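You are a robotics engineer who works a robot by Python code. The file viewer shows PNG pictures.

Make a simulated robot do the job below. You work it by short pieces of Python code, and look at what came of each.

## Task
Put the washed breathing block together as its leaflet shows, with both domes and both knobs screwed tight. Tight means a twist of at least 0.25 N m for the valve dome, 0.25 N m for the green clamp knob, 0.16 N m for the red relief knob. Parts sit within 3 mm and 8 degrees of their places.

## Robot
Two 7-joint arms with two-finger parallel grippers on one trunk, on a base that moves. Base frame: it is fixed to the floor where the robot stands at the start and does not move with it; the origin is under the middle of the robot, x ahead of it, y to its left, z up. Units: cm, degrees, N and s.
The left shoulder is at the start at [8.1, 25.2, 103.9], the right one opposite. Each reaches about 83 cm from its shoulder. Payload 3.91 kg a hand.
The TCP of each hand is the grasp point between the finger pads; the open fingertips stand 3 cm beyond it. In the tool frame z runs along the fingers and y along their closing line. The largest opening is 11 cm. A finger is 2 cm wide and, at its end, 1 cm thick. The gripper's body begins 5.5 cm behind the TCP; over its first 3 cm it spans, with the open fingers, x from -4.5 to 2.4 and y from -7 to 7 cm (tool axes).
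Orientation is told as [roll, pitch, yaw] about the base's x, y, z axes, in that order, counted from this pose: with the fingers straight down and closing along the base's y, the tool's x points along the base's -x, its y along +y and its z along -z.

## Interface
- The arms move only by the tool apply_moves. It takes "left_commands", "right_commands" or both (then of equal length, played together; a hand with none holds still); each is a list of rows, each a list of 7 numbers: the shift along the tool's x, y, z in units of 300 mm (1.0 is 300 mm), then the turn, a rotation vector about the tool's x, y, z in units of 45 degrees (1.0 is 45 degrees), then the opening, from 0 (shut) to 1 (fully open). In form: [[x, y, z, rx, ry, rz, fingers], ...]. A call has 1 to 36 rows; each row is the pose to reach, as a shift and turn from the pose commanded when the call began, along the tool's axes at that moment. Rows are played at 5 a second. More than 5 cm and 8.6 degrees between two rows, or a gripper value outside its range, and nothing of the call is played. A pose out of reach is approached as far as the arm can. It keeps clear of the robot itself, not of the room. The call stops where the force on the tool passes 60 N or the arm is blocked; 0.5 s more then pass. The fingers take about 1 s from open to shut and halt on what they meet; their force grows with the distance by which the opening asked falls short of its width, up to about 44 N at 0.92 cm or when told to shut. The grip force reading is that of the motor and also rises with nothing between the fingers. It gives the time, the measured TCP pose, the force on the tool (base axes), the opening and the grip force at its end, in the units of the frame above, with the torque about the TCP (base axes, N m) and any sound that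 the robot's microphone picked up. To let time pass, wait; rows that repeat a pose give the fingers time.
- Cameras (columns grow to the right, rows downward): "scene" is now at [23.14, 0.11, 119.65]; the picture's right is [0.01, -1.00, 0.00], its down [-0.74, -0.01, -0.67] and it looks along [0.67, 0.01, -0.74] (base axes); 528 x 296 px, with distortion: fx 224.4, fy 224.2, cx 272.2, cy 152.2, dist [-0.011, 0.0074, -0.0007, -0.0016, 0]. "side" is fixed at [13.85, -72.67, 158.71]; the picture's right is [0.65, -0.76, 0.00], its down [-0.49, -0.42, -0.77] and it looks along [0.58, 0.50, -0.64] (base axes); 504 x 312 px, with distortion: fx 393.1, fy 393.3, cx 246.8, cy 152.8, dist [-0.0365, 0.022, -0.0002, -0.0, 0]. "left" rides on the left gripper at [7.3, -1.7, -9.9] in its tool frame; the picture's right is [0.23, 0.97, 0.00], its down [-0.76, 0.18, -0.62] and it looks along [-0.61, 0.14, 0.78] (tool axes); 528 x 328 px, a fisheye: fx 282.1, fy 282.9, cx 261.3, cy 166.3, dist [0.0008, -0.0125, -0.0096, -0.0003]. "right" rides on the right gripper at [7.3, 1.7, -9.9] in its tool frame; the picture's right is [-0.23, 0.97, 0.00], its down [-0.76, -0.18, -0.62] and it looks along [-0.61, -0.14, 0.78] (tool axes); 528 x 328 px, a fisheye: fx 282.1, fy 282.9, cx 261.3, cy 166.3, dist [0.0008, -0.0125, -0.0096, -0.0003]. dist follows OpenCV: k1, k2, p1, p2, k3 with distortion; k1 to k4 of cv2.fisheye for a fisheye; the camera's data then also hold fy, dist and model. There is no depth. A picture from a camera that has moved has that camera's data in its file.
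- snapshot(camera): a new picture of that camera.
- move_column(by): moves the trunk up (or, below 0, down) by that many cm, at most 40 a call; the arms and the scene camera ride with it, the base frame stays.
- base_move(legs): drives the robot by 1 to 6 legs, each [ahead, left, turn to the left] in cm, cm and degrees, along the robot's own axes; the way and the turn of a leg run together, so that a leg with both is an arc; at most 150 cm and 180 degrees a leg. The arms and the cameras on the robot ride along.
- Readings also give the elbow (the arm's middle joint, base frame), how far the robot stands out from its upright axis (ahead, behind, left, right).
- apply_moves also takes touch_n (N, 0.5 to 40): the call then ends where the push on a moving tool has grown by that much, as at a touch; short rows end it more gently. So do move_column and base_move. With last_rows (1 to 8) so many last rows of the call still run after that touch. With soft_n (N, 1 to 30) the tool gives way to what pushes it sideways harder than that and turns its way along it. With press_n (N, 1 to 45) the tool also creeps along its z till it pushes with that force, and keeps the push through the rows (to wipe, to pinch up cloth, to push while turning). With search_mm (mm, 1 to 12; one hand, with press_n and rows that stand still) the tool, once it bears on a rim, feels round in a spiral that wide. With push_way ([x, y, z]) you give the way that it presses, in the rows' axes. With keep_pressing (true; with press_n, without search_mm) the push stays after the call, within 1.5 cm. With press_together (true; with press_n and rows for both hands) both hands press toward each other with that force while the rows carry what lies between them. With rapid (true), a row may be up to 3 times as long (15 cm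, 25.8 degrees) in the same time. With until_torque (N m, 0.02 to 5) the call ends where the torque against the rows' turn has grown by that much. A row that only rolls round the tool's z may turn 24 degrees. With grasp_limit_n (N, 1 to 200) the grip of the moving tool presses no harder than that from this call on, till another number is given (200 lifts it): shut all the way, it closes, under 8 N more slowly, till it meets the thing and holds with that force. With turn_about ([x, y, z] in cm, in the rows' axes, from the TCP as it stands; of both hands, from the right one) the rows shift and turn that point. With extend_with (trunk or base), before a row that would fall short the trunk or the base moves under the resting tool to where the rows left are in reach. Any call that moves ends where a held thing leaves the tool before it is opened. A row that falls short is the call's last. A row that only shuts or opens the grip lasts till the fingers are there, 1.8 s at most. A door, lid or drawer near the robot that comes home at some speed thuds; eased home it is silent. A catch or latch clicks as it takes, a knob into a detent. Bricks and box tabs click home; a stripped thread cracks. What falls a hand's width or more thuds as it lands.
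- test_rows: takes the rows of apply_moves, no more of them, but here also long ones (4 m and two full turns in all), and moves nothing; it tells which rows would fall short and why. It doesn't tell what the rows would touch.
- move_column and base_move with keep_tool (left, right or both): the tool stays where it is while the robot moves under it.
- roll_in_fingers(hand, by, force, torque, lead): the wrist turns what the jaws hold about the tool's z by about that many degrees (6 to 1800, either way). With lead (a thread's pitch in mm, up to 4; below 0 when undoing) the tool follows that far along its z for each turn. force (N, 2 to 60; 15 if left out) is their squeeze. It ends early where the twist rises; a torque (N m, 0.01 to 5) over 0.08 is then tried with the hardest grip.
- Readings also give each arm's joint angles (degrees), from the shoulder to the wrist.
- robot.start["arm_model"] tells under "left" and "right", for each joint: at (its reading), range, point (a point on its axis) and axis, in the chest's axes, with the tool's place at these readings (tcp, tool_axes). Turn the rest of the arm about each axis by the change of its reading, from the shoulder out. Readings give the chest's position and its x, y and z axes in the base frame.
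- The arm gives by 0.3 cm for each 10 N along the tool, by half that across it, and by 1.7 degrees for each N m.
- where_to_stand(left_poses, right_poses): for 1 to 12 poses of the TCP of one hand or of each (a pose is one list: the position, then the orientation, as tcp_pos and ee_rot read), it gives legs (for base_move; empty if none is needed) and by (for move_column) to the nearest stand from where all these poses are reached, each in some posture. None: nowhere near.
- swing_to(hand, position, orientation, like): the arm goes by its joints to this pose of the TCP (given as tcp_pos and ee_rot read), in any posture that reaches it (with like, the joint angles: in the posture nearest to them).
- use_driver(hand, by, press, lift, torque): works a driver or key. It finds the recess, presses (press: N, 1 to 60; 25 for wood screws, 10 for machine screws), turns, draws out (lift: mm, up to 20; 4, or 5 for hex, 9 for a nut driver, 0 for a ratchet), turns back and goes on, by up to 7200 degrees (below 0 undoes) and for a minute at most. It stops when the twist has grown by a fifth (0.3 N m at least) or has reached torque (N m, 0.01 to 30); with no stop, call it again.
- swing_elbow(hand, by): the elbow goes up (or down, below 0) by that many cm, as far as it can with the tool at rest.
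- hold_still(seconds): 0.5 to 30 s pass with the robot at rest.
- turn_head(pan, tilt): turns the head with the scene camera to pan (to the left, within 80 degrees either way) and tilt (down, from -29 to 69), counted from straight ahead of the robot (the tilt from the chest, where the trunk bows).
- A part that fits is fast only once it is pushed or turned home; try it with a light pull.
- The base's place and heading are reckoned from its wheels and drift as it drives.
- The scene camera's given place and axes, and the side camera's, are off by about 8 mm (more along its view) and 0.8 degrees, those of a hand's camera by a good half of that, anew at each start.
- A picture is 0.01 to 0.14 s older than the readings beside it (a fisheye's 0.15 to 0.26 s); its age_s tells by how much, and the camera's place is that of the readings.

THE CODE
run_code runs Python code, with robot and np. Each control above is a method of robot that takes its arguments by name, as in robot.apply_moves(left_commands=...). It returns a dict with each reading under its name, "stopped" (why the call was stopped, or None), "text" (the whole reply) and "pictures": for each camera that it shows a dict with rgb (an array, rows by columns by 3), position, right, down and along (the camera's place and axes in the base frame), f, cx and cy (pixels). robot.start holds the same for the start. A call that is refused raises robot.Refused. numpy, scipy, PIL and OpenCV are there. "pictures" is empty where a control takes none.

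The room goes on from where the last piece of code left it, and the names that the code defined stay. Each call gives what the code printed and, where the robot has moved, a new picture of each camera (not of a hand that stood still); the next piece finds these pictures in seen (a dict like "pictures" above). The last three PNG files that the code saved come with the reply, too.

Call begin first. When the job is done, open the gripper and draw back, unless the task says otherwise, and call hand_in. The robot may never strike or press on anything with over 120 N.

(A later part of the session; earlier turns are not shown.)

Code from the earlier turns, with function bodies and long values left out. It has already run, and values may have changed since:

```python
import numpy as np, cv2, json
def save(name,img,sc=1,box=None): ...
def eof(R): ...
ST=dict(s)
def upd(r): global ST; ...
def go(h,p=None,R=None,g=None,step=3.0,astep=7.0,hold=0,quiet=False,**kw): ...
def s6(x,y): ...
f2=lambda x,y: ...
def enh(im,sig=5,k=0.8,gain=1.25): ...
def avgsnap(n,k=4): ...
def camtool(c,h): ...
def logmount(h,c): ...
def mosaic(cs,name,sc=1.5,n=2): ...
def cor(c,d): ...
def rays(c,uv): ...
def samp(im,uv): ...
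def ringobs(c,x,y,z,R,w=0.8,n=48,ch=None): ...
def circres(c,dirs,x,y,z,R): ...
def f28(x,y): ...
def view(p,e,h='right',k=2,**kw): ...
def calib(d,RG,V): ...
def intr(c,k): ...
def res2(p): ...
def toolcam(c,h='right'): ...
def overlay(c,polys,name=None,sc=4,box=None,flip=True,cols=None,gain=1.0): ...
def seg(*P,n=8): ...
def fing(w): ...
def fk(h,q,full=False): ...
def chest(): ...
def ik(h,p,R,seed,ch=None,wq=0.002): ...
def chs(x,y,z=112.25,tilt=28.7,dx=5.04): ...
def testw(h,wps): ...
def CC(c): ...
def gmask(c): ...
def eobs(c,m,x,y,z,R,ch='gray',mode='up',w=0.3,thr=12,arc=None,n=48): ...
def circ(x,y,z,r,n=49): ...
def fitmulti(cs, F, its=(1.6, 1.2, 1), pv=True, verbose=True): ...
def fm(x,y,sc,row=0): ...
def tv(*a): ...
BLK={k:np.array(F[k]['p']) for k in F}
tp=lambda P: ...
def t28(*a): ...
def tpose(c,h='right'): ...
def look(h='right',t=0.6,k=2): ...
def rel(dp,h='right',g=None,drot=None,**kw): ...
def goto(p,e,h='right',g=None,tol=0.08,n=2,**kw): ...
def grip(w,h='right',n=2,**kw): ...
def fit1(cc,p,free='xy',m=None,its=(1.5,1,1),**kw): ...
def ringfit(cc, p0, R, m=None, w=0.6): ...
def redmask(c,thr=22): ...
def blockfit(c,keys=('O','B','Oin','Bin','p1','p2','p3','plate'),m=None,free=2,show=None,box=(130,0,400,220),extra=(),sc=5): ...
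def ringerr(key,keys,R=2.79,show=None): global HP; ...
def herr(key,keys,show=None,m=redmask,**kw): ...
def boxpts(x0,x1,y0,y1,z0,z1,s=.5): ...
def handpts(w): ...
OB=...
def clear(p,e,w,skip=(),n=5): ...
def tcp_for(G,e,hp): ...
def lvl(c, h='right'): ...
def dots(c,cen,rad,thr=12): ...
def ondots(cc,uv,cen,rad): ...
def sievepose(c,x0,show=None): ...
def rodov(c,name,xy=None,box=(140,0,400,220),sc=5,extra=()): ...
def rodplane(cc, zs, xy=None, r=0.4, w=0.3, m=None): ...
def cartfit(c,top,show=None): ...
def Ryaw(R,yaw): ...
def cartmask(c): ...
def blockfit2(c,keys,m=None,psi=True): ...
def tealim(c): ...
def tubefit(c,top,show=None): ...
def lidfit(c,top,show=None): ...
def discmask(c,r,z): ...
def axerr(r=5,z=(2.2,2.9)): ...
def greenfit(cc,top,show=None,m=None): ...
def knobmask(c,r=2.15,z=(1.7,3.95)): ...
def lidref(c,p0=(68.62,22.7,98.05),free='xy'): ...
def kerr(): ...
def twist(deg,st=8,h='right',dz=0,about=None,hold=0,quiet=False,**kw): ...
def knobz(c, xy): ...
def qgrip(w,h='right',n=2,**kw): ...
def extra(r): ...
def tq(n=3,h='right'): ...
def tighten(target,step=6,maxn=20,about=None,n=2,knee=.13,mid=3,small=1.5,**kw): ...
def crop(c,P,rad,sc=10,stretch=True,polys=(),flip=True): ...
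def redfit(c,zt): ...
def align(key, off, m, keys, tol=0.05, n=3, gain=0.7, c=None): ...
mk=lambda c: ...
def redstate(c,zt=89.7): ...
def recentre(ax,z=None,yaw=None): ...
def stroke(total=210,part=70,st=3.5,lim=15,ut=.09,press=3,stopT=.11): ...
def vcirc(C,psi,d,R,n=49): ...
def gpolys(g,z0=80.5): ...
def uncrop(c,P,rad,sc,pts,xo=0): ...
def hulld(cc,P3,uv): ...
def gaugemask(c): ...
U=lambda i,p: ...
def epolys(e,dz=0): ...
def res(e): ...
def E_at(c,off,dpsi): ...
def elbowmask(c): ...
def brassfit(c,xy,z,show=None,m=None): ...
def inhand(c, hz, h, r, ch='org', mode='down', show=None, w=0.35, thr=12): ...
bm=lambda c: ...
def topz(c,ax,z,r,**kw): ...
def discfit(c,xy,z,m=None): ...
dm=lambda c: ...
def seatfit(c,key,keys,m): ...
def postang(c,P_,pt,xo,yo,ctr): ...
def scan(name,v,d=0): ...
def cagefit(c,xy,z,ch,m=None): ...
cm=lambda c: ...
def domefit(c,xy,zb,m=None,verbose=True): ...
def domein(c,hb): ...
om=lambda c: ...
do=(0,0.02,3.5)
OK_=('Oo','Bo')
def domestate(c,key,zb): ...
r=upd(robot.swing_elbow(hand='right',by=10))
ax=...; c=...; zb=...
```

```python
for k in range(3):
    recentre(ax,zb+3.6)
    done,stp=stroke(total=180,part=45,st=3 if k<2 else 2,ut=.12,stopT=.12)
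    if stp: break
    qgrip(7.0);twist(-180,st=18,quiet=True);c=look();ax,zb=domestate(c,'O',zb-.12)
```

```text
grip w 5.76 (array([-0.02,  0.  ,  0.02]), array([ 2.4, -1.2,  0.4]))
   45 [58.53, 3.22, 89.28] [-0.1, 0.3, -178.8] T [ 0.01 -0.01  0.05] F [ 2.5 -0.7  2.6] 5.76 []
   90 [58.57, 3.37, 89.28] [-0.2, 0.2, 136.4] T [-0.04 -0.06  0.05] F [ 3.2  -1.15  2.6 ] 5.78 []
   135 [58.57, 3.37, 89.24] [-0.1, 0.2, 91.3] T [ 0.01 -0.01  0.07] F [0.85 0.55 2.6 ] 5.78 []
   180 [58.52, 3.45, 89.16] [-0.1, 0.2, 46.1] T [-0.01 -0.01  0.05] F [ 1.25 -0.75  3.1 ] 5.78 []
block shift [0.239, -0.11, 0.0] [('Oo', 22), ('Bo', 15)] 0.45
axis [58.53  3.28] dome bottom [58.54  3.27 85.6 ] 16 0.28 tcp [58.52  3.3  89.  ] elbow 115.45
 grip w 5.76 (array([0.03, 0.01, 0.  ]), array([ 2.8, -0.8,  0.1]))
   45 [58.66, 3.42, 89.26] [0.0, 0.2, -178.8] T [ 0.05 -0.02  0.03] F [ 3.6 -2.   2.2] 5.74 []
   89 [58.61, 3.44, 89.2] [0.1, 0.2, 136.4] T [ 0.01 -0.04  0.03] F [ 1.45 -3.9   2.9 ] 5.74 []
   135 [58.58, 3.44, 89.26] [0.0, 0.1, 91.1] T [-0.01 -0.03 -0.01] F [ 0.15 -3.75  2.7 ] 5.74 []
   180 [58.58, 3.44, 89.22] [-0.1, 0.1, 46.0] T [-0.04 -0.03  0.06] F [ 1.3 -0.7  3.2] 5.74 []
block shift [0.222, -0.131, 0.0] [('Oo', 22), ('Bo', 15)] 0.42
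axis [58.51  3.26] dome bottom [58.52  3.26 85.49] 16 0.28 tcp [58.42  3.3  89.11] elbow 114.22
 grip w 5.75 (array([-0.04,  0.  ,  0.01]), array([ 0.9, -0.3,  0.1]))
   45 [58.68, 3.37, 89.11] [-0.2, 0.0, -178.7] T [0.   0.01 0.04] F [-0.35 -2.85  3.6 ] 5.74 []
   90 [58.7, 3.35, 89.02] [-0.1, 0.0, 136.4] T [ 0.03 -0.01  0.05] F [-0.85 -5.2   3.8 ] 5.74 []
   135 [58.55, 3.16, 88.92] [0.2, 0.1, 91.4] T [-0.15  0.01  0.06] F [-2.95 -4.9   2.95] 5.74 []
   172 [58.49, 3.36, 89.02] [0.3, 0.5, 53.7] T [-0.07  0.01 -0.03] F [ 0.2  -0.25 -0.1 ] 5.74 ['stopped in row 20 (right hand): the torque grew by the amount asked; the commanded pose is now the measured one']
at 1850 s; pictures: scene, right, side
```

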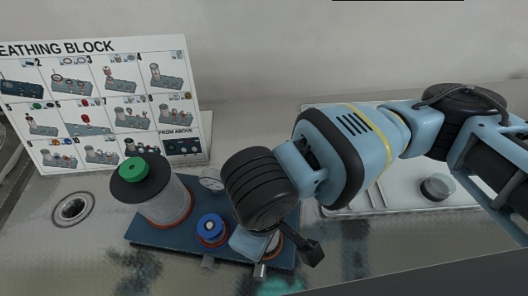

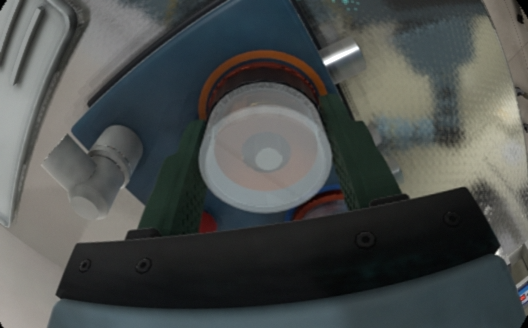

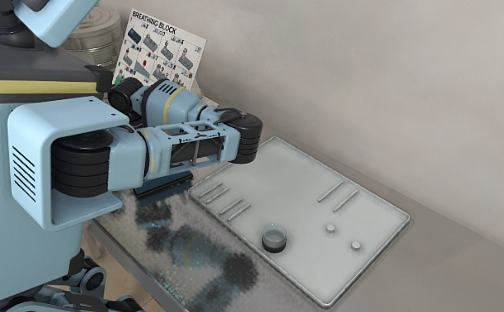

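```python
qgrip(7.0);twist(-108,st=18,quiet=True);r=upd(robot.swing_elbow(hand='right',by=5));c=look();ax,zb=domestate(c,'O',85.37)
recentre(ax,zb+3.6);qgrip(0,grasp_limit_n=25);print(tq(3),ST['right_gripper_width'])
tighten(.33,step=1.5,maxn=22,knee=.13,mid=1.5,small=1.2)
```

```text
block shift [0.202, -0.037, 0.0] [('Oo', 23), ('Bo', 30)] 0.46
axis [58.49  3.35] dome bottom [58.48  3.33 85.36] 16 0.33 tcp [58.46  3.33 88.96] elbow 115.06
(array([ 0.04, -0.04, -0.03]), array([-0.33,  0.3 , -0.07])) 5.74
0 yaw 160.4 z 88.98 T [-0.1   0.12  0.12] F [ 0.35 -0.3   0.3 ] w 5.74 []
1 yaw 159.2 z 88.98 T [-0.03  0.03  0.08] F [ 0.35  0.35 -0.3 ] w 5.74 []
2 yaw 157.7 z 88.98 T [-0.06  0.13  0.17] F [ 0.25 -0.15  0.55] w 5.74 []
3 yaw 156.0 z 88.98 T [ 0.08 -0.14  0.09] F [-1.05 -2.45 -0.75] w 5.74 []
4 yaw 154.6 z 88.98 T [ 0.09 -0.14  0.1 ] F [-0.8   0.4  -3.85] w 5.74 []
5 yaw 153.3 z 88.98 T [ 0.09 -0.11  0.1 ] F [ 2.15  0.05 -4.1 ] w 5.74 []
6 yaw 151.5 z 88.98 T [-0.05  0.06  0.15] F [ 4.2  1.5 -4. ] w 5.74 []
7 yaw 150.3 z 88.98 T [0.03 0.03 0.15] F [-0.3   0.25 -3.3 ] w 5.74 []
8 yaw 148.4 z 88.98 T [ 0.03 -0.03  0.1 ] F [-0.25  0.7  -3.9 ] w 5.78 []
9 yaw 147.2 z 88.98 T [ 0.08 -0.08  0.18] F [ 0.   -0.4  -3.65] w 5.78 []
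10 yaw 145.8 z 88.98 T [-0.11  0.2   0.21] F [ 0.75  3.05 -0.45] w 5.78 []
11 yaw 144.3 z 88.98 T [-0.11  0.26  0.27] F [-1.1   3.7  -3.55] w 5.78 []
12 yaw 143.0 z 88.98 T [-0.05  0.06  0.17] F [ 1.2   3.6  -3.45] w 5.78 []
13 yaw 141.7 z 88.98 T [-0.12  0.17  0.26] F [ 0.8  3.1 -3. ] w 5.78 []
14 yaw 139.9 z 88.98 T [-0.02  0.06  0.27] F [ 0.1   3.25 -0.53] w 5.78 []
15 yaw 138.6 z 88.98 T [-0.04  0.05  0.32] F [ 0.75  3.17 -0.85] w 5.77 []
16 yaw 137.4 z 88.98 T [0.01 0.04 0.28] F [ 0.57  2.98 -1.18] w 5.77 []
17 yaw 136.2 z 88.98 T [0.01 0.01 0.29] F [ 0.22  3.25 -1.2 ] w 5.77 []
18 yaw 135.0 z 88.98 T [ 0.06 -0.15  0.31] F [-0.3  -0.05 -0.68] w 5.77 []
19 yaw 133.9 z 88.98 T [ 0.08 -0.06  0.32] F [-3.27  0.98 -3.42] w 5.77 []
20 yaw 132.7 z 88.99 T [ 0.03 -0.1   0.35] F [-0.55 -0.65 -0.35] w 5.77 []
at 1897 s; pictures: scene, right, side
```

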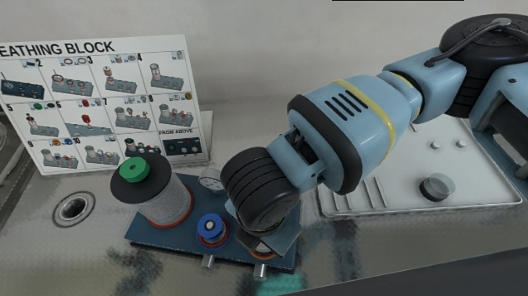

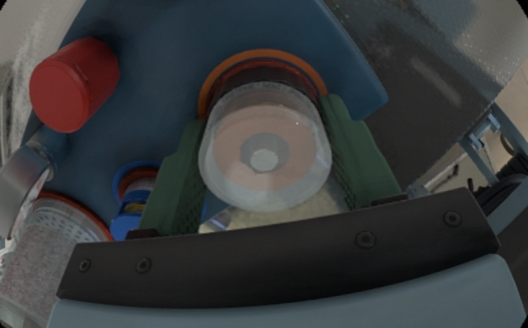

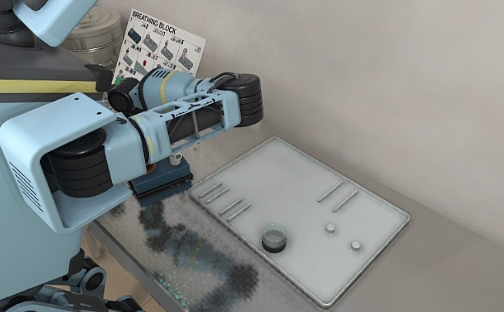

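```python
r=twist(1.2,st=1.2,quiet=True);print(tq(3),extra(r))
r=qgrip(7.2);c=look();ax,zb=domestate(c,'O',85.35)
OB['O']=(58.5,3.33,3.0,89.6)
rel((0,0,6),step=1.5,quiet=True);rel((0,-3,4),quiet=True)
D2=np.array([64.4,-39.0]);e=(0,0,10)
go('right',np.array([64,-22,98.]),(0,0,70),g=7.3/11,quiet=True)
c1=goto(np.array([*D2,90.]),e);A=domefit(c1,D2,80.5);D2=np.mean([p[:2] for p in A],0);A=domefit(c1,D2,80.5);print(ST['right_elbow'])
save('a.png',overlay(CC(c1),[circ(*p) for p in A]+[circ(*D2,81.3,4.85)],None,4,(140,0,390,200)))
```

```text
(array([ 0.11, -0.21,  0.33]), array([-0.37,  0.  , -1.17])) []
block shift [0.128, 0.035, 0.0] [('Oo', 23), ('Bo', 18)] 0.38
axis [58.42  3.43] dome bottom [58.41  3.42 85.36] 16 0.33 tcp [58.45  3.37 88.96] elbow 113.75
at [ 64.49 -39.    90.08] [-0.13 -0.02 10.18] F [-0.2  0.2  0. ] w 7.27 q [111.2, 89.0, -99.6, 123.5, 82.5, -79.2, 25.2]
dome bottom (array([ 64.33, -39.04,  80.5 ,   2.91]), 19, 0.37) collar inner (array([ 64.32, -39.05,  82.29,   2.47]), 21, 0.19) top (array([ 64.33, -39.03,  84.66,   2.83]), 24, 0.26)
dome bottom (array([ 64.33, -39.04,  80.5 ,   2.91]), 19, 0.37) collar inner (array([ 64.32, -39.05,  82.29,   2.47]), 21, 0.19) top (array([ 64.33, -39.03,  84.66,   2.83]), 24, 0.26)
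[38.2, -54.01, 115.34]
at 1908 s; pictures: scene, right, side, a.png
```

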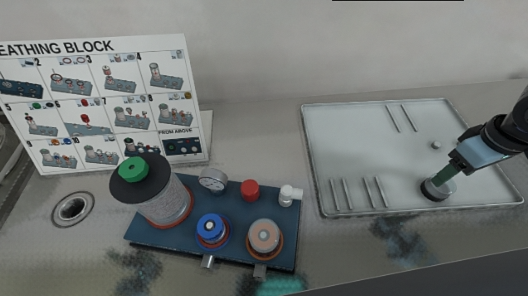

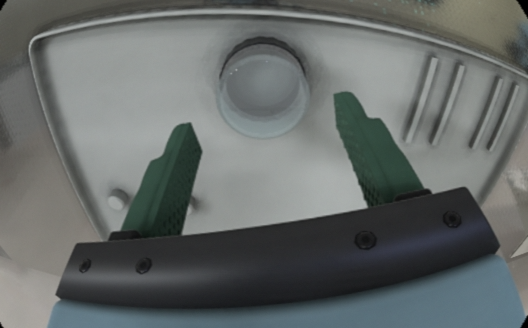

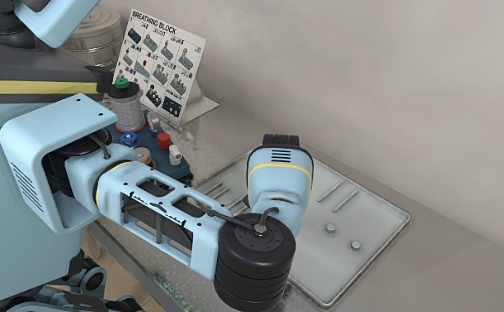

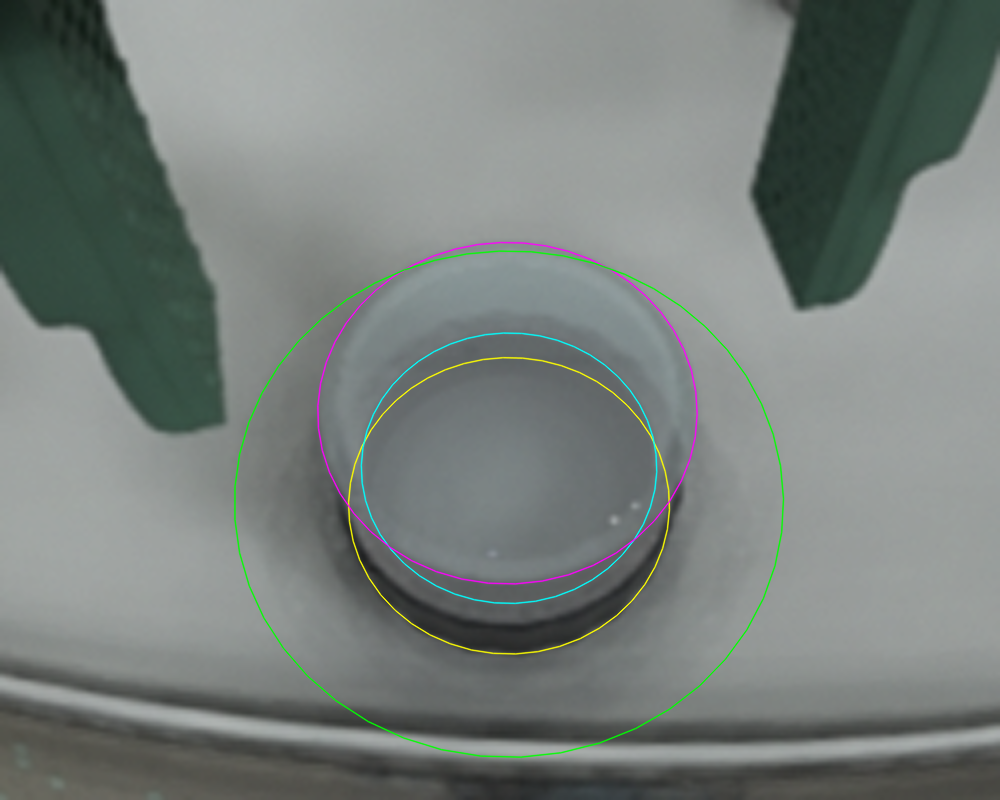

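```python
c2=goto(np.array([*D2,84.05]),e,step=.6,touch_n=3);A=domefit(c2,D2,80.5);P1=np.median([p[:2] for p in A],0);d=P1-c2['tcp'][:2];print(d)
if np.linalg.norm(d)>.08:
    rel((*(.65*d),0),quiet=True);c2=look();A=domefit(c2,D2,80.5);P1=np.median([p[:2] for p in A],0);print(c2['tcp'])
assert np.linalg.norm(P1-c2['tcp'][:2])<.2
qgrip(6.5);grip(0,grasp_limit_n=15);c0=look();print(c0['tcp'],eof(c0['R']),c0['F'],c0['w']);zg=c0['tcp'][2]
c=goto(np.array([*c0['tcp'][:2],91]),eof(c0['R']),step=1.2);OB.pop('dome2')
domein(c0,zg-80.5);A,o=domein(c,zg-80.5)
save('a.png',crop(c,c['tcp']-[0,0,1.5],100,sc=4,stretch=False,polys=[circ(*p) for p in A]))
for yaw in range(0,111,10): print(yaw,clear(np.array([61.75,13.15,88.9]),(0,0,yaw),7.0,skip=('B','rod','plate'),n=3))
```

```text
at [ 64.35 -39.01  84.07] [-0.1  -0.11  9.77] F [-0.7  0.5 -0.1] w 7.27 q [103.9, 86.2, -103.3, 120.1, 76.6, -69.8, 26.9]
dome bottom (array([ 64.39, -38.97,  80.5 ,   2.91]), 18, 0.75) collar inner (array([ 64.43, -38.97,  82.29,   2.47]), 21, 0.22) top (array([ 64.43, -38.96,  84.66,   2.83]), 19, 0.54)
[0.08 0.04]
dome bottom (array([ 64.39, -38.96,  80.5 ,   2.91]), 18, 0.75) collar inner (array([ 64.44, -38.96,  82.29,   2.47]), 21, 0.25) top (array([ 64.44, -38.96,  84.66,   2.83]), 19, 0.29)
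[ 64.36 -39.01  84.08]
right pos [64.4, -39.08, 84.0] rot [-0.1, 0.1, 10.0] F [-0.4, -0.1, -0.2] T [0.02, -0.01, -0.03] w 5.79 gf 12.2 q [103.9, 86.1, -103.2, 119.9, 76.9, -70.0, 26.3]
t 1916.7 stopped None ["right joints allow a turn about the tool's z of: [140.0, -190.0]"]
[ 64.28 -39.03  84.04] [ 0.01  0.14 10.02] [-0.4  0.5 -1.2] 5.79
at [ 64.23 -39.02  91.02] [ 0.    0.25 10.04] F [-0.5  0.3 -1.1] w 5.79 q [108.6, 89.8, -95.3, 124.0, 83.6, -80.9, 24.8]
in hand [[-0.063, 0.009, 3.538], [-0.098, -0.003, 1.747], [-0.091, -0.001, -0.623]]
in hand [[-0.075, 0.0, 3.537], [-0.095, -0.001, 1.747], [-0.075, -0.005, -0.623]]
0 [(0.36, 'palm', 'can'), (1.55, 'box', 'can'), (2.1, 'f-', 'O')]
10 [(1.22, 'box', 'can'), (1.39, 'palm', 'can'), (2.44, 'flange', 'can')]
20 [(1.21, 'box', 'can'), (2.56, 'palm', 'can'), (2.57, 'flange', 'can')]
30 [(1.53, 'box', 'can'), (2.47, 'palm', 'ga0'), (2.91, 'flange', 'can')]
40 [(1.7, 'palm', 'ga0'), (2.07, 'box', 'can'), (2.12, 'palm', 'ga1')]
50 [(1.5, 'palm', 'ga0'), (1.55, 'palm', 'ga1'), (1.85, 'palm', 'ga2')]
60 [(1.5, 'palm', 'ga1'), (1.52, 'palm', 'ga0'), (1.52, 'palm', 'ga2')]
70 [(1.54, 'palm', 'ga2'), (1.54, 'palm', 'ga3'), (1.55, 'palm', 'ga0')]
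80 [(1.37, 'box', 'can'), (1.53, 'palm', 'ga0'), (1.56, 'palm', 'ga1')]
90 [(1.17, 'box', 'can'), (1.5, 'palm', 'ga0'), (1.51, 'palm', 'ga1')]
100 [(0.98, 'palm', 'can'), (1.31, 'box', 'can'), (1.51, 'palm', 'ga1')]
110 [(0.05, 'palm', 'can'), (1.55, 'palm', 'ga3'), (1.6, 'palm', 'ga2')]
at 1922 s; pictures: scene, right, side, a.png
```

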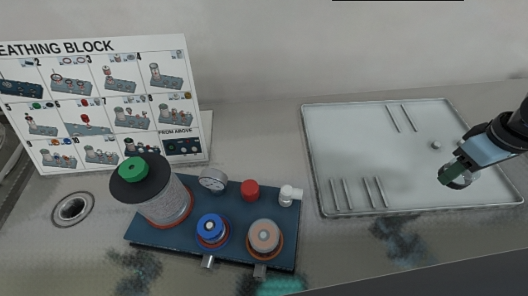

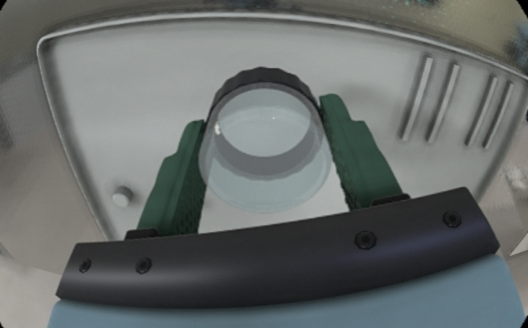

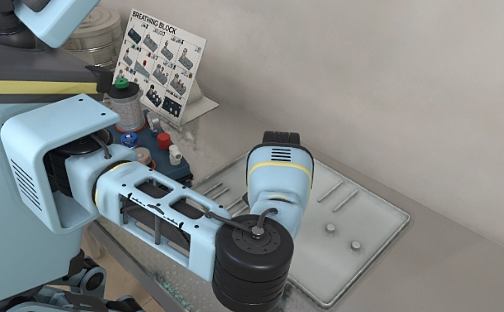

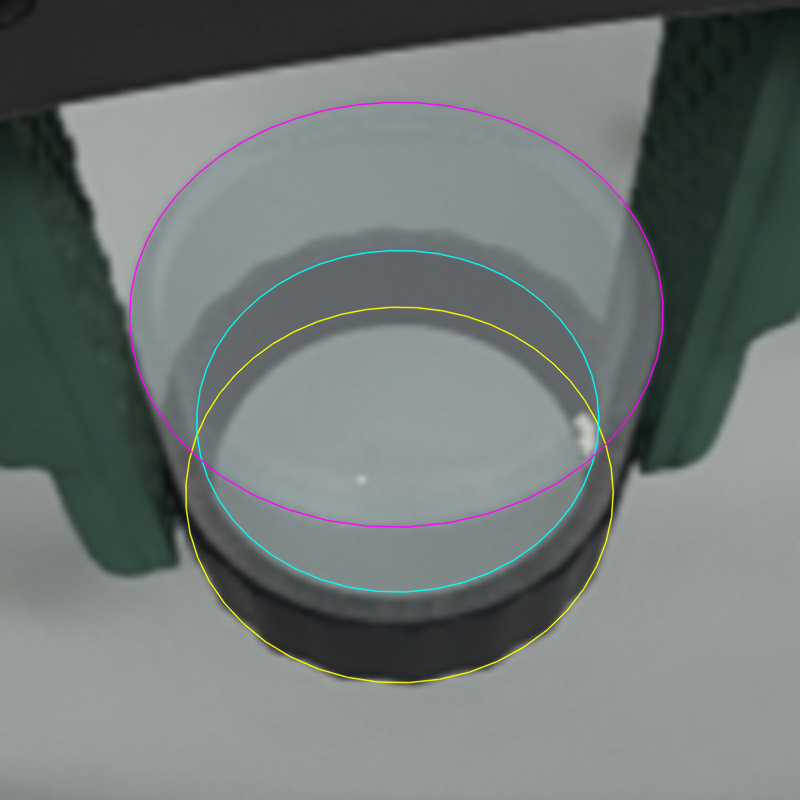

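```python
go('right',np.array([63,-20,99.]),(0,0,50),quiet=True)
go('right',np.array([58.5,4,99.]),(0,0,70),quiet=True)
do=(-.08,0,3.54);e=(0,0,70)
c=goto(np.array([61.72,13.07,96.]),e,step=2,touch_n=5)
x=blockfit(c,keys=OK_,m=om(c))
c=goto(np.array([*(BLK['B'][:2]+x[:2]-(c['R']@do)[:2]),92.65]),e,step=1,touch_n=3)
c,err=align('B',do,om,OK_,c=c,tol=.06);print(ST['right_elbow'])
x=blockfit(c,keys=OK_,m=om(c),show='a.png',box=(130,0,400,230),sc=4,extra=[circ(*(c['tcp']+c['R']@do),2.91),circ(*(c['tcp']+c['R']@do)[:2],88.57,2.315)])
```

```text
at [61.81 13.04 96.01] [-0.4   0.12 70.28] F [0.2 0.2 0.5] w 5.79 q [116.4, -1.0, -92.6, 106.0, 90.6, -87.4, 36.9]
block shift [0.212, -0.185, 0.0] [('Bo', 26)] 0.21
at [61.68 13.02 92.81] [ 0.    0.28 69.74] F [ 0.7  0.6 -0.5] w 5.79 q [113.2, -1.0, -95.6, 105.7, 87.2, -85.3, 37.4]
block shift [0.27, -0.114, 0.0] [('Bo', 23)] 0.13
  err [0.092, 0.075] tcp [61.68 13.02 92.81]
block shift [0.194, -0.122, 0.0] [('Bo', 24)] 0.22
  err [-0.019, 0.082] tcp [61.71 13.   92.72]
block shift [0.164, -0.135, 0.0] [('Bo', 24)] 0.19
  err [-0.038, -0.016] tcp [61.7  13.09 92.69]
[67.65, -16.66, 114.49]
block shift [0.164, -0.135, 0.0] [('Bo', 24)] 0.19
at 1941 s; pictures: scene, right, side, a.png
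```

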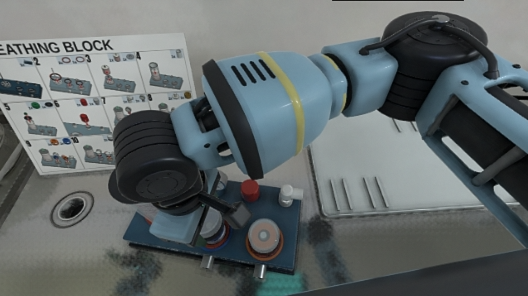

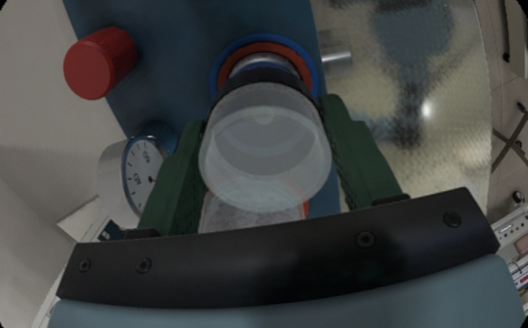

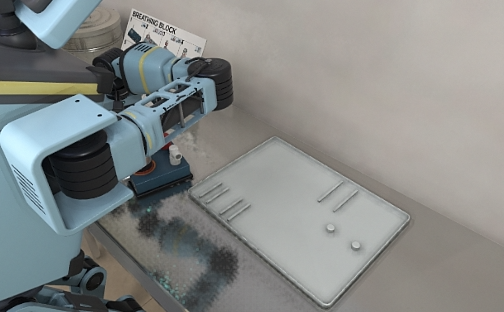

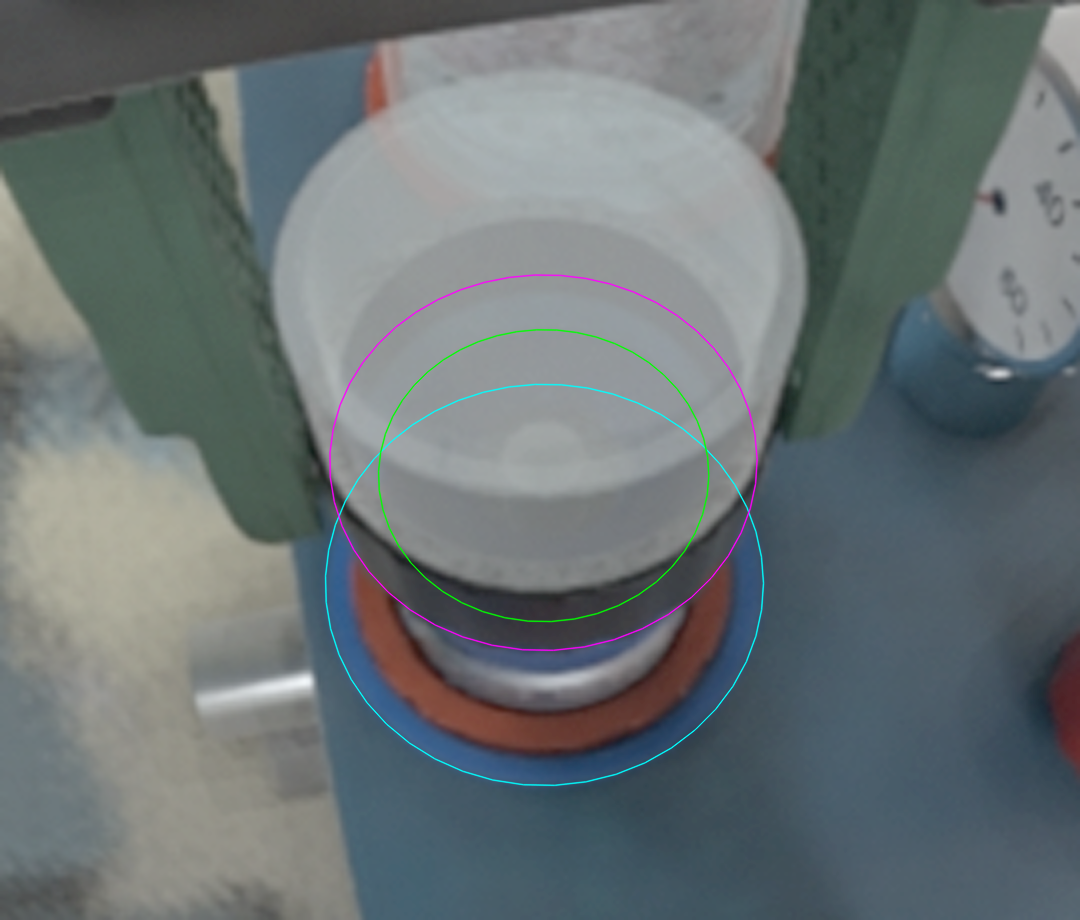

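```python
r=rel((0,0,-2.4),step=.08,touch_n=3,quiet=True);print(ST['right_tcp_pos'],ST['right_wrist_force'],extra(r))
c,err=align('B',do,om,OK_,n=0 if r['stopped'] else 2,tol=.05);print(c['F'],c['T'])
if not r['stopped']:
    r=rel((0,0,-1.3),step=.06,touch_n=4,quiet=True);print(ST['right_tcp_pos'],ST['right_wrist_force'],extra(r))
    c,err=align('B',do,om,OK_,n=0);print(c['F'],c['T'])
ax,zb=domestate(c,'B',c['tcp'][2]-3.54)
x=blockfit(c,keys=OK_,m=om(c),show='a.png',box=(130,0,400,230),sc=4,extra=[circ(*(c['tcp']+c['R']@do),2.91),circ(*(c['tcp']+c['R']@[-.08,0,-.62]),2.83)])
```

```text
[61.95, 13.13, 90.24] [0.2, 0.9, 0.4] []
block shift [0.192, -0.074, 0.0] [('Bo', 21)] 0.24
  err [-0.14, 0.031] tcp [61.83 13.1  90.28]
block shift [0.12, -0.084, 0.0] [('Bo', 23)] 0.19
  err [-0.01, -0.088] tcp [61.64 13.21 90.37]
block shift [0.251, -0.103, 0.0] [('Bo', 22)] 0.19
  err [0.008, 0.015] tcp [61.74 13.09 90.38]
[ 0.   1.  -0.6] [ 0.   -0.04 -0.02]
[61.82, 13.12, 89.6] [0.1, 0.2, 0.0] ["stopped in row 14 (right hand): the force on the tool changed by as much as was asked; the commanded pose now lies on the row's line, as far along as the tool got"]
block shift [0.177, -0.071, 0.0] [('Bo', 22)] 0.22
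  err [-0.011, -0.018] tcp [61.69 13.15 89.65]
[0.4 2.2 0.3] [ 0.03 -0.02  0.02]
block shift [0.177, -0.071, 0.0] [('Bo', 22)] 0.22
axis [61.7 13.2] dome bottom [61.7  13.19 86.07] 15 0.2 tcp [61.69 13.15 89.65] elbow 113.02
block shift [0.177, -0.071, 0.0] [('Bo', 22)] 0.22
at 1954 s; pictures: scene, right, side, a.png
```

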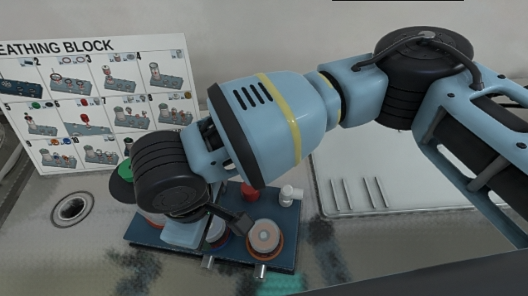

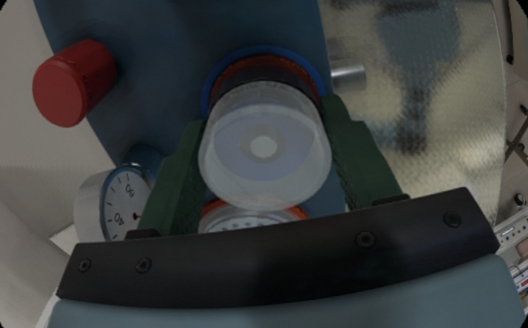

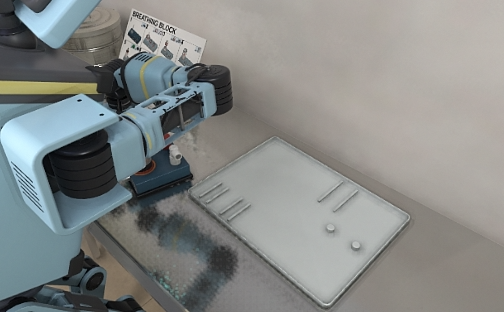

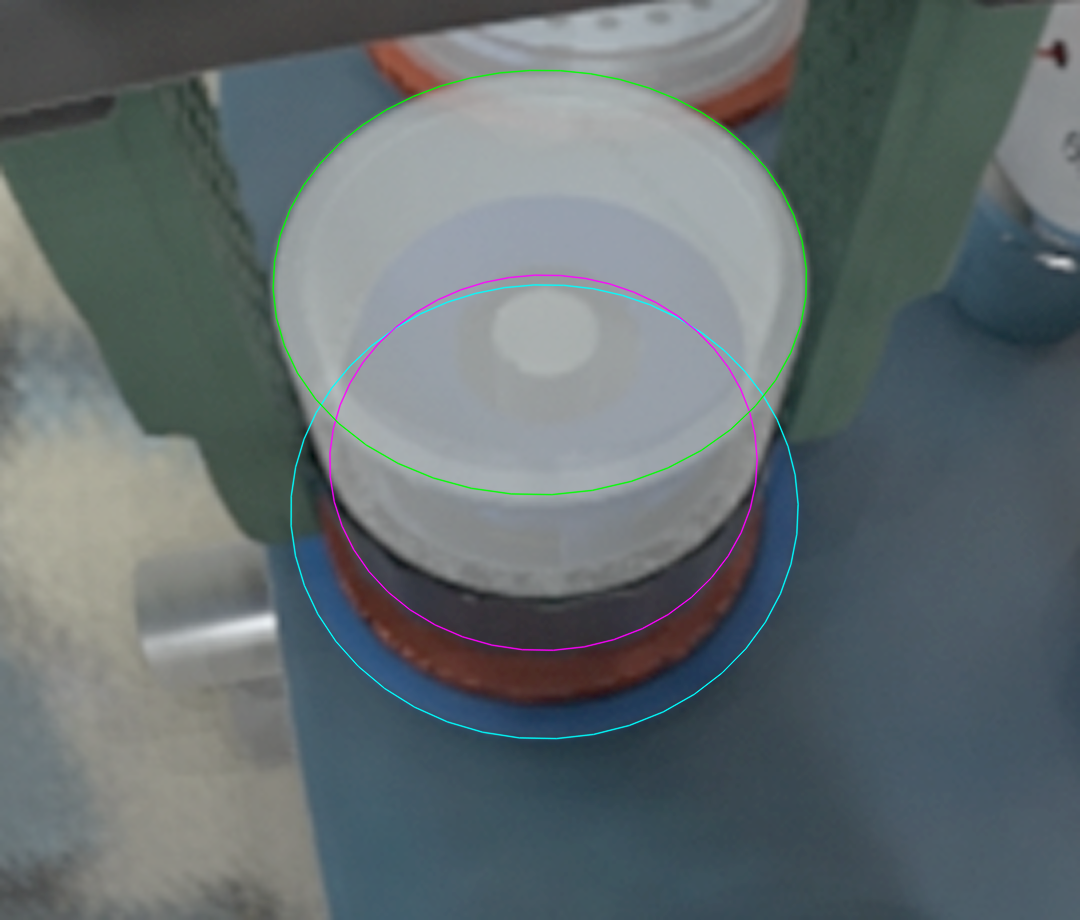

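```python
for d_ in (30,12,11):
    r=twist(d_,st=2.5,press_n=3.5,until_torque=.13,quiet=True);T,Fm=tq(2)
    print(ST['right_tcp_pos'],ST['right_ee_rot'],'T',T,'F',Fm,ST['right_gripper_width'],extra(r))
    if r['stopped']: break
else:
    sA=robot.snapshot(camera='scene')['pictures']['scene']['rgb']
    qgrip(6.9);print(tq(2))
    r=twist(-50,st=8,until_torque=.12,quiet=True);print(ST['right_ee_rot'],extra(r))
    r=twist(-22,st=2,until_torque=.12,quiet=True);print(ST['right_ee_rot'],extra(r),tq(2))
    c=look();ax,zb=domestate(c,'B',86.03)
    sB=robot.snapshot(camera='scene')['pictures']['scene']['rgb']
    save('a.png',cv2.resize(np.hstack([s[110:290,90:290] for s in (sA,sB)]),None,fx=4,fy=4,interpolation=cv2.INTER_CUBIC))
```

```text
[61.8, 13.11, 89.57] [0.0, 0.0, 40.1] T [ 0.02 -0.04  0.06] F [1.45 2.7  2.05] 5.82 []
[61.79, 13.11, 89.56] [-0.2, 0.0, 28.0] T [ 0.06 -0.03  0.01] F [0.25 3.9  2.3 ] 5.82 []
[61.78, 13.12, 89.55] [-0.2, -0.3, 17.1] T [-0.03 -0.01  0.03] F [1.15 3.3  2.15] 5.82 []
(array([ 0.  ,  0.01, -0.  ]), array([-0.4, -0.3,  0. ]))
[0.0, 0.4, 67.1] []
[0.0, 0.4, 88.8] [] (array([ 0.01,  0.01, -0.03]), array([-0.1,  0.3,  0.4]))
block shift [0.171, -0.098, 0.0] [('Bo', 21)] 0.16
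axis [61.69 13.17] dome bottom [61.7  13.17 86.04] 16 0.41 tcp [61.67 13.01 89.56] elbow 112.47
at 1970 s; pictures: scene, right, side, a.png
```

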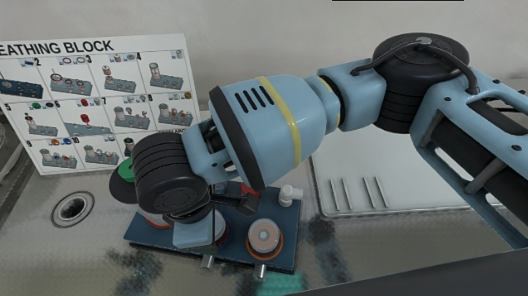

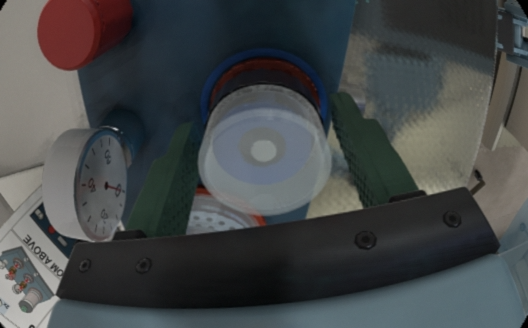

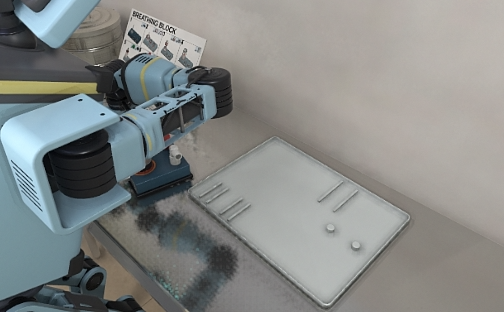

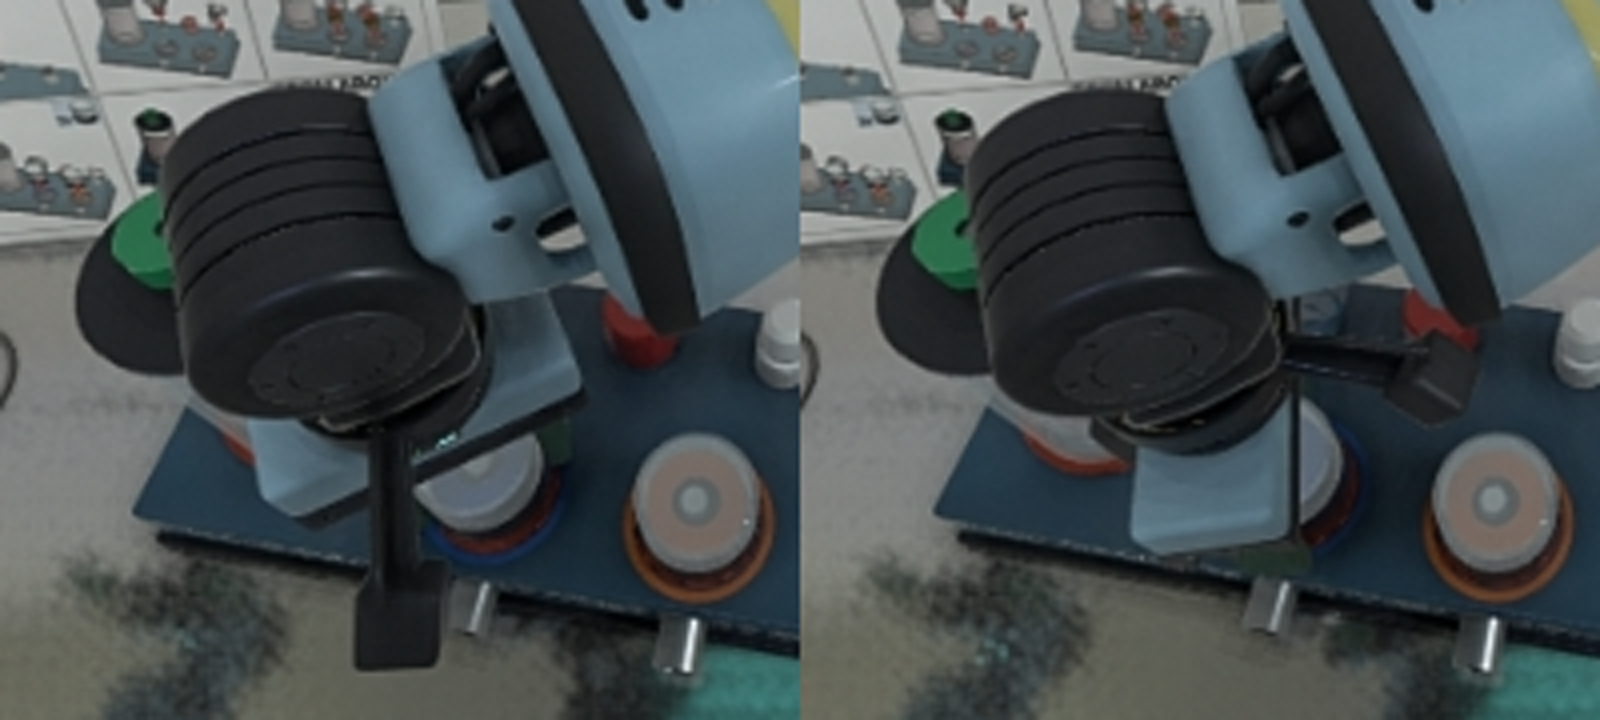

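```python
def bstrokes(n,st=3):
    global ax,zb,c
    for k in range(n):
        recentre(.6*ax+.4*np.array([61.72,13.15]),zb+3.65,yaw=89)
        done,stp=stroke(total=72,part=72,st=st,ut=.12,stopT=.12)
        if stp: return True
        qgrip(6.9);r=twist(-72,st=9,quiet=True,until_torque=.2);assert not r['stopped']
        c=look();ax,zb=domestate(c,'B',zb-.05)
        if ST['right_elbow'][2]<108: upd(robot.swing_elbow(hand='right',by=6));c=look();ax,zb=domestate(c,'B',zb)
    return False
bstrokes(6)
```

```text
grip w 5.78 (array([-0.01, -0.02,  0.  ]), array([-2.6,  0.4, -0.3]))
   72 [61.82, 13.2, 89.71] [0.2, -0.1, 17.1] T [-0.01  0.01  0.04] F [-0.25  0.8   2.35] 5.78 []
block shift [0.161, -0.028, 0.0] [('Bo', 19)] 0.14
axis [61.68 13.24] dome bottom [61.69 13.24 85.98] 16 0.35 tcp [61.87 13.19 89.66] elbow 111.3
 grip w 5.74 (array([ 0.03, -0.01, -0.01]), array([-0.5,  0.5, -0.7]))
   72 [61.85, 13.12, 89.63] [-0.3, -0.4, 17.0] T [ 0.04 -0.02  0.06] F [ 3.2  -0.9   3.05] 5.76 []
block shift [0.202, -0.11, 0.0] [('Bo', 22)] 0.25
axis [61.72 13.16] dome bottom [61.74 13.15 85.9 ] 16 0.33 tcp [61.72 13.09 89.42] elbow 110.49
 grip w 5.81 (array([-0.03,  0.  , -0.01]), array([1.2, 0.1, 0.3]))
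   72 [61.58, 13.2, 89.5] [-0.4, -0.1, 17.0] T [-0.01  0.01  0.06] F [-0.45 -0.25  2.65] 5.83 []
block shift [0.152, -0.027, 0.0] [('Bo', 20)] 0.22
axis [61.67 13.24] dome bottom [61.67 13.24 85.87] 16 0.37 tcp [61.56 13.14 89.49] elbow 109.59
 grip w 5.83 (array([-0.01,  0.01,  0.01]), array([-3. ,  0.2, -0.2]))
   72 [61.92, 13.21, 89.41] [-0.1, -0.1, 17.1] T [0.08 0.08 0.04] F [-0.25 -0.25  2.95] 5.82 []
block shift [0.135, -0.114, 0.0] [('Bo', 21)] 0.26
axis [61.66 13.15] dome bottom [61.65 13.15 85.8 ] 16 0.39 tcp [61.76 13.06 89.28] elbow 108.74
 grip w 5.81 (array([0.02, 0.04, 0.01]), array([ 2.3, -0.2, -0.1]))
   72 [61.79, 13.2, 89.31] [-0.2, -0.1, 16.8] T [ 0.01 -0.11  0.03] F [ 4.05 -1.3   2.85] 5.81 []
block shift [0.165, -0.115, 0.0] [('Bo', 21)] 0.25
axis [61.69 13.15] dome bottom [61.69 13.15 85.74] 16 0.33 tcp [61.65 13.14 89.19] elbow 107.88
block shift [0.174, -0.131, 0.0] [('Bo', 22)] 0.23
axis [61.7  13.14] dome bottom [61.7  13.14 85.74] 16 0.39 tcp [61.66 13.14 89.19] elbow 113.73
 grip w 5.75 (array([ 0.01,  0.02, -0.02]), array([-0.4,  0. , -1. ]))
   72 [61.75, 13.21, 89.39] [0.1, 0.1, 17.2] T [ 0.02 -0.01  0.06] F [-0.3  -3.65  3.4 ] 5.75 []
block shift [0.239, -0.061, 0.0] [('Bo', 23)] 0.27
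axis [61.76 13.21] dome bottom [61.76 13.21 85.7 ] 16 0.37 tcp [61.84 13.24 89.26] elbow 113.17
at 2044 s; pictures: scene, side
```

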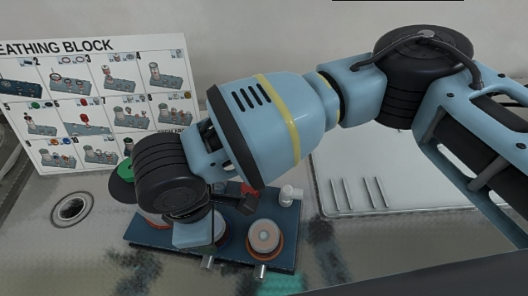

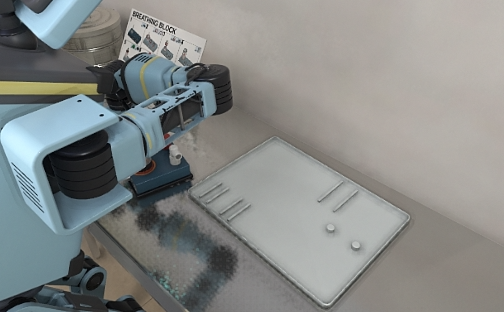

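```python
print(bstrokes(4) or bstrokes(4,st=2))
```

```text
grip w 5.78 (array([-0.01,  0.02,  0.01]), array([ 0.2,  0. , -0.5]))
   72 [61.83, 13.18, 89.37] [0.0, -0.2, 17.3] T [0.   0.01 0.04] F [ 1.5  -1.25  2.1 ] 5.78 []
block shift [0.19, -0.072, 0.0] [('Bo', 21)] 0.24
axis [61.71 13.19] dome bottom [61.72 13.19 85.68] 16 0.41 tcp [61.63 13.21 89.24] elbow 112.19
 grip w 5.8 (array([-0.03, -0.01,  0.03]), array([-0.6, -0.3,  0.4]))
   72 [61.78, 13.07, 89.07] [0.0, -0.1, 17.2] T [-0.07 -0.01  0.04] F [ 0.   -0.15  3.65] 5.8 []
block shift [0.111, -0.096, 0.0] [('Bo', 20)] 0.26
axis [61.63 13.17] dome bottom [61.64 13.17 85.61] 16 0.31 tcp [61.72 13.11 89.  ] elbow 110.73
 grip w 5.86 (array([ 0.  , -0.01,  0.  ]), array([-0.7,  0.3,  0.2]))
   72 [61.82, 13.14, 89.18] [0.1, 0.1, 17.2] T [0.02 0.05 0.01] F [-3.4   0.9   2.65] 5.85 []
block shift [0.179, -0.209, 0.0] [('Bo', 22)] 0.25
axis [61.7  13.06] dome bottom [61.7  13.06 85.58] 16 0.44 tcp [61.71 12.98 89.36] elbow 110.08
 grip w 5.82 (array([0.  , 0.  , 0.03]), array([0. , 0. , 0.3]))
   72 [61.83, 13.27, 88.89] [-0.1, -0.2, 17.0] T [-0.18 -0.03  0.05] F [ 1.5  -2.05  0.8 ] 5.82 []
block shift [0.201, -0.036, 0.0] [('Bo', 22)] 0.13
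axis [61.72 13.23] dome bottom [61.73 13.23 85.51] 16 0.33 tcp [61.83 13.32 88.99] elbow 109.08
 grip w 5.76 (array([0.02, 0.02, 0.04]), array([2.6, 0. , 0.4]))
   72 [61.64, 13.09, 89.01] [-0.1, 0.0, 17.1] T [-0.03 -0.03  0.03] F [ 3.   -0.55  2.9 ] 5.75 []
block shift [0.155, -0.059, 0.0] [('Bo', 23)] 0.22
axis [61.68 13.21] dome bottom [61.68 13.21 85.43] 16 0.33 tcp [61.66 13.29 88.88] elbow 107.98
block shift [0.211, -0.105, 0.0] [('Bo', 22)] 0.24
axis [61.73 13.16] dome bottom [61.74 13.16 85.43] 16 0.4 tcp [61.67 13.25 88.86] elbow 114.29
 grip w 5.75 (array([ 0.03, -0.02, -0.04]), array([-0.1,  0.5,  0.4]))
   72 [61.74, 13.18, 89.1] [0.1, -0.1, 17.4] T [-0.01  0.04  0.05] F [ 0.1  -0.6   2.85] 5.76 []
block shift [0.199, -0.045, 0.0] [('Bo', 20)] 0.29
axis [61.72 13.22] dome bottom [61.73 13.22 85.38] 16 0.38 tcp [61.76 13.18 88.84] elbow 112.82
 grip w 5.83 (array([ 0.03, -0.02, -0.02]), array([-0.3,  0.4,  0.6]))
   72 [61.75, 13.13, 89.11] [0.0, -0.1, 17.1] T [-0.02  0.01  0.05] F [ 0.4  -0.75  3.7 ] 5.83 []
block shift [0.209, -0.137, 0.0] [('Bo', 21)] 0.3
axis [61.73 13.13] dome bottom [61.73 13.13 85.34] 16 0.37 tcp [61.81 13.06 88.77] elbow 112.14
 grip w 5.84 (array([-0.01, -0.01,  0.  ]), array([ 0.4,  0. , -0.1]))
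   72 [61.79, 13.13, 89.06] [0.2, -0.4, 17.1] T [ 0.04 -0.03  0.05] F [ 2.1  -0.4   3.25] 5.83 []
block shift [0.197, -0.08, 0.0] [('Bo', 21)] 0.16
axis [61.72 13.19] dome bottom [61.71 13.19 85.3 ] 16 0.38 tcp [61.79 13.17 88.99] elbow 111.18
False
at 2152 s; pictures: scene, right, side
```

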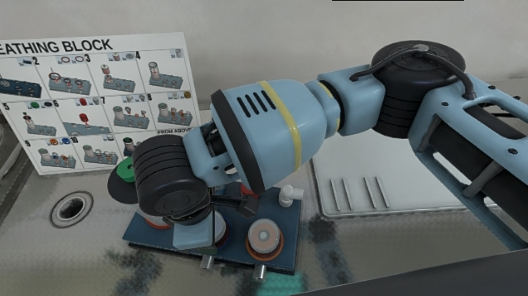

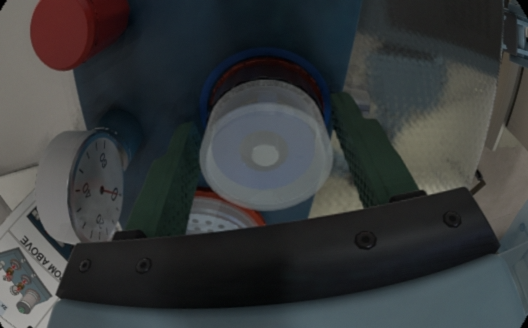

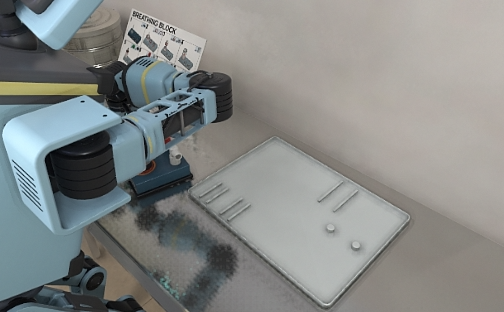

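```python
recentre(np.array([61.72,13.16]),zb+3.65,yaw=89);qgrip(0,grasp_limit_n=25);print(tq(3),ST['right_gripper_width'])
tighten(.34,step=3,maxn=27,knee=.13,mid=2,small=1.3)
```

```text
(array([-0.01,  0.08,  0.07]), array([-0.17, -0.8 ,  0.43])) 5.77
0 yaw 86.2 z 88.95 T [-0.04 -0.05  0.07] F [ 2.8  -0.4   2.25] w 5.77 []
1 yaw 83.1 z 88.95 T [-0.02  0.09  0.12] F [ 3.45 -0.2   2.35] w 5.77 []
2 yaw 80.3 z 88.95 T [ 0.01 -0.01  0.13] F [ 0.35 -0.45  2.65] w 5.77 []
3 yaw 78.4 z 88.95 T [-0.02  0.02  0.1 ] F [-0.25 -0.3  -0.15] w 5.77 []
4 yaw 75.2 z 88.95 T [0.   0.03 0.12] F [ 2.9  -0.4   0.25] w 5.77 []
5 yaw 72.3 z 88.94 T [-0.01  0.03  0.16] F [3.05 0.   0.9 ] w 5.77 []
6 yaw 70.5 z 88.94 T [0.03 0.03 0.18] F [2.9  0.25 0.3 ] w 5.77 []
7 yaw 68.2 z 88.94 T [0.04 0.04 0.19] F [4.75 1.65 0.55] w 5.77 []
8 yaw 66.6 z 88.94 T [0.01 0.01 0.21] F [ 3.05 -0.8   0.95] w 5.77 []
9 yaw 64.7 z 88.94 T [0.01 0.01 0.28] F [ 2.45 -3.85  1.15] w 5.77 []
10 yaw 63.1 z 88.94 T [-0.01  0.04  0.22] F [ 2.12 -3.58  3.52] w 5.77 []
11 yaw 61.2 z 88.94 T [-0.01  0.04  0.29] F [ 2.65 -0.65  0.35] w 5.77 []
12 yaw 60.0 z 88.94 T [-0.01  0.01  0.26] F [ 2.72 -0.8   0.5 ] w 5.77 []
13 yaw 57.7 z 88.94 T [0.07 0.04 0.29] F [ 2.38 -3.3   0.6 ] w 5.77 []
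14 yaw 56.5 z 89.05 T [ 0.01 -0.04  0.25] F [-0.25  0.1  -0.93] w 5.77 []
15 yaw 54.7 z 89.05 T [-0.02 -0.05  0.33] F [-0.08  0.07 -0.07] w 5.77 []
16 yaw 53.1 z 89.05 T [0.04 0.01 0.36] F [ 1.33 -2.83 -0.08] w 5.75 []
at 2188 s; pictures: scene, right, side
```

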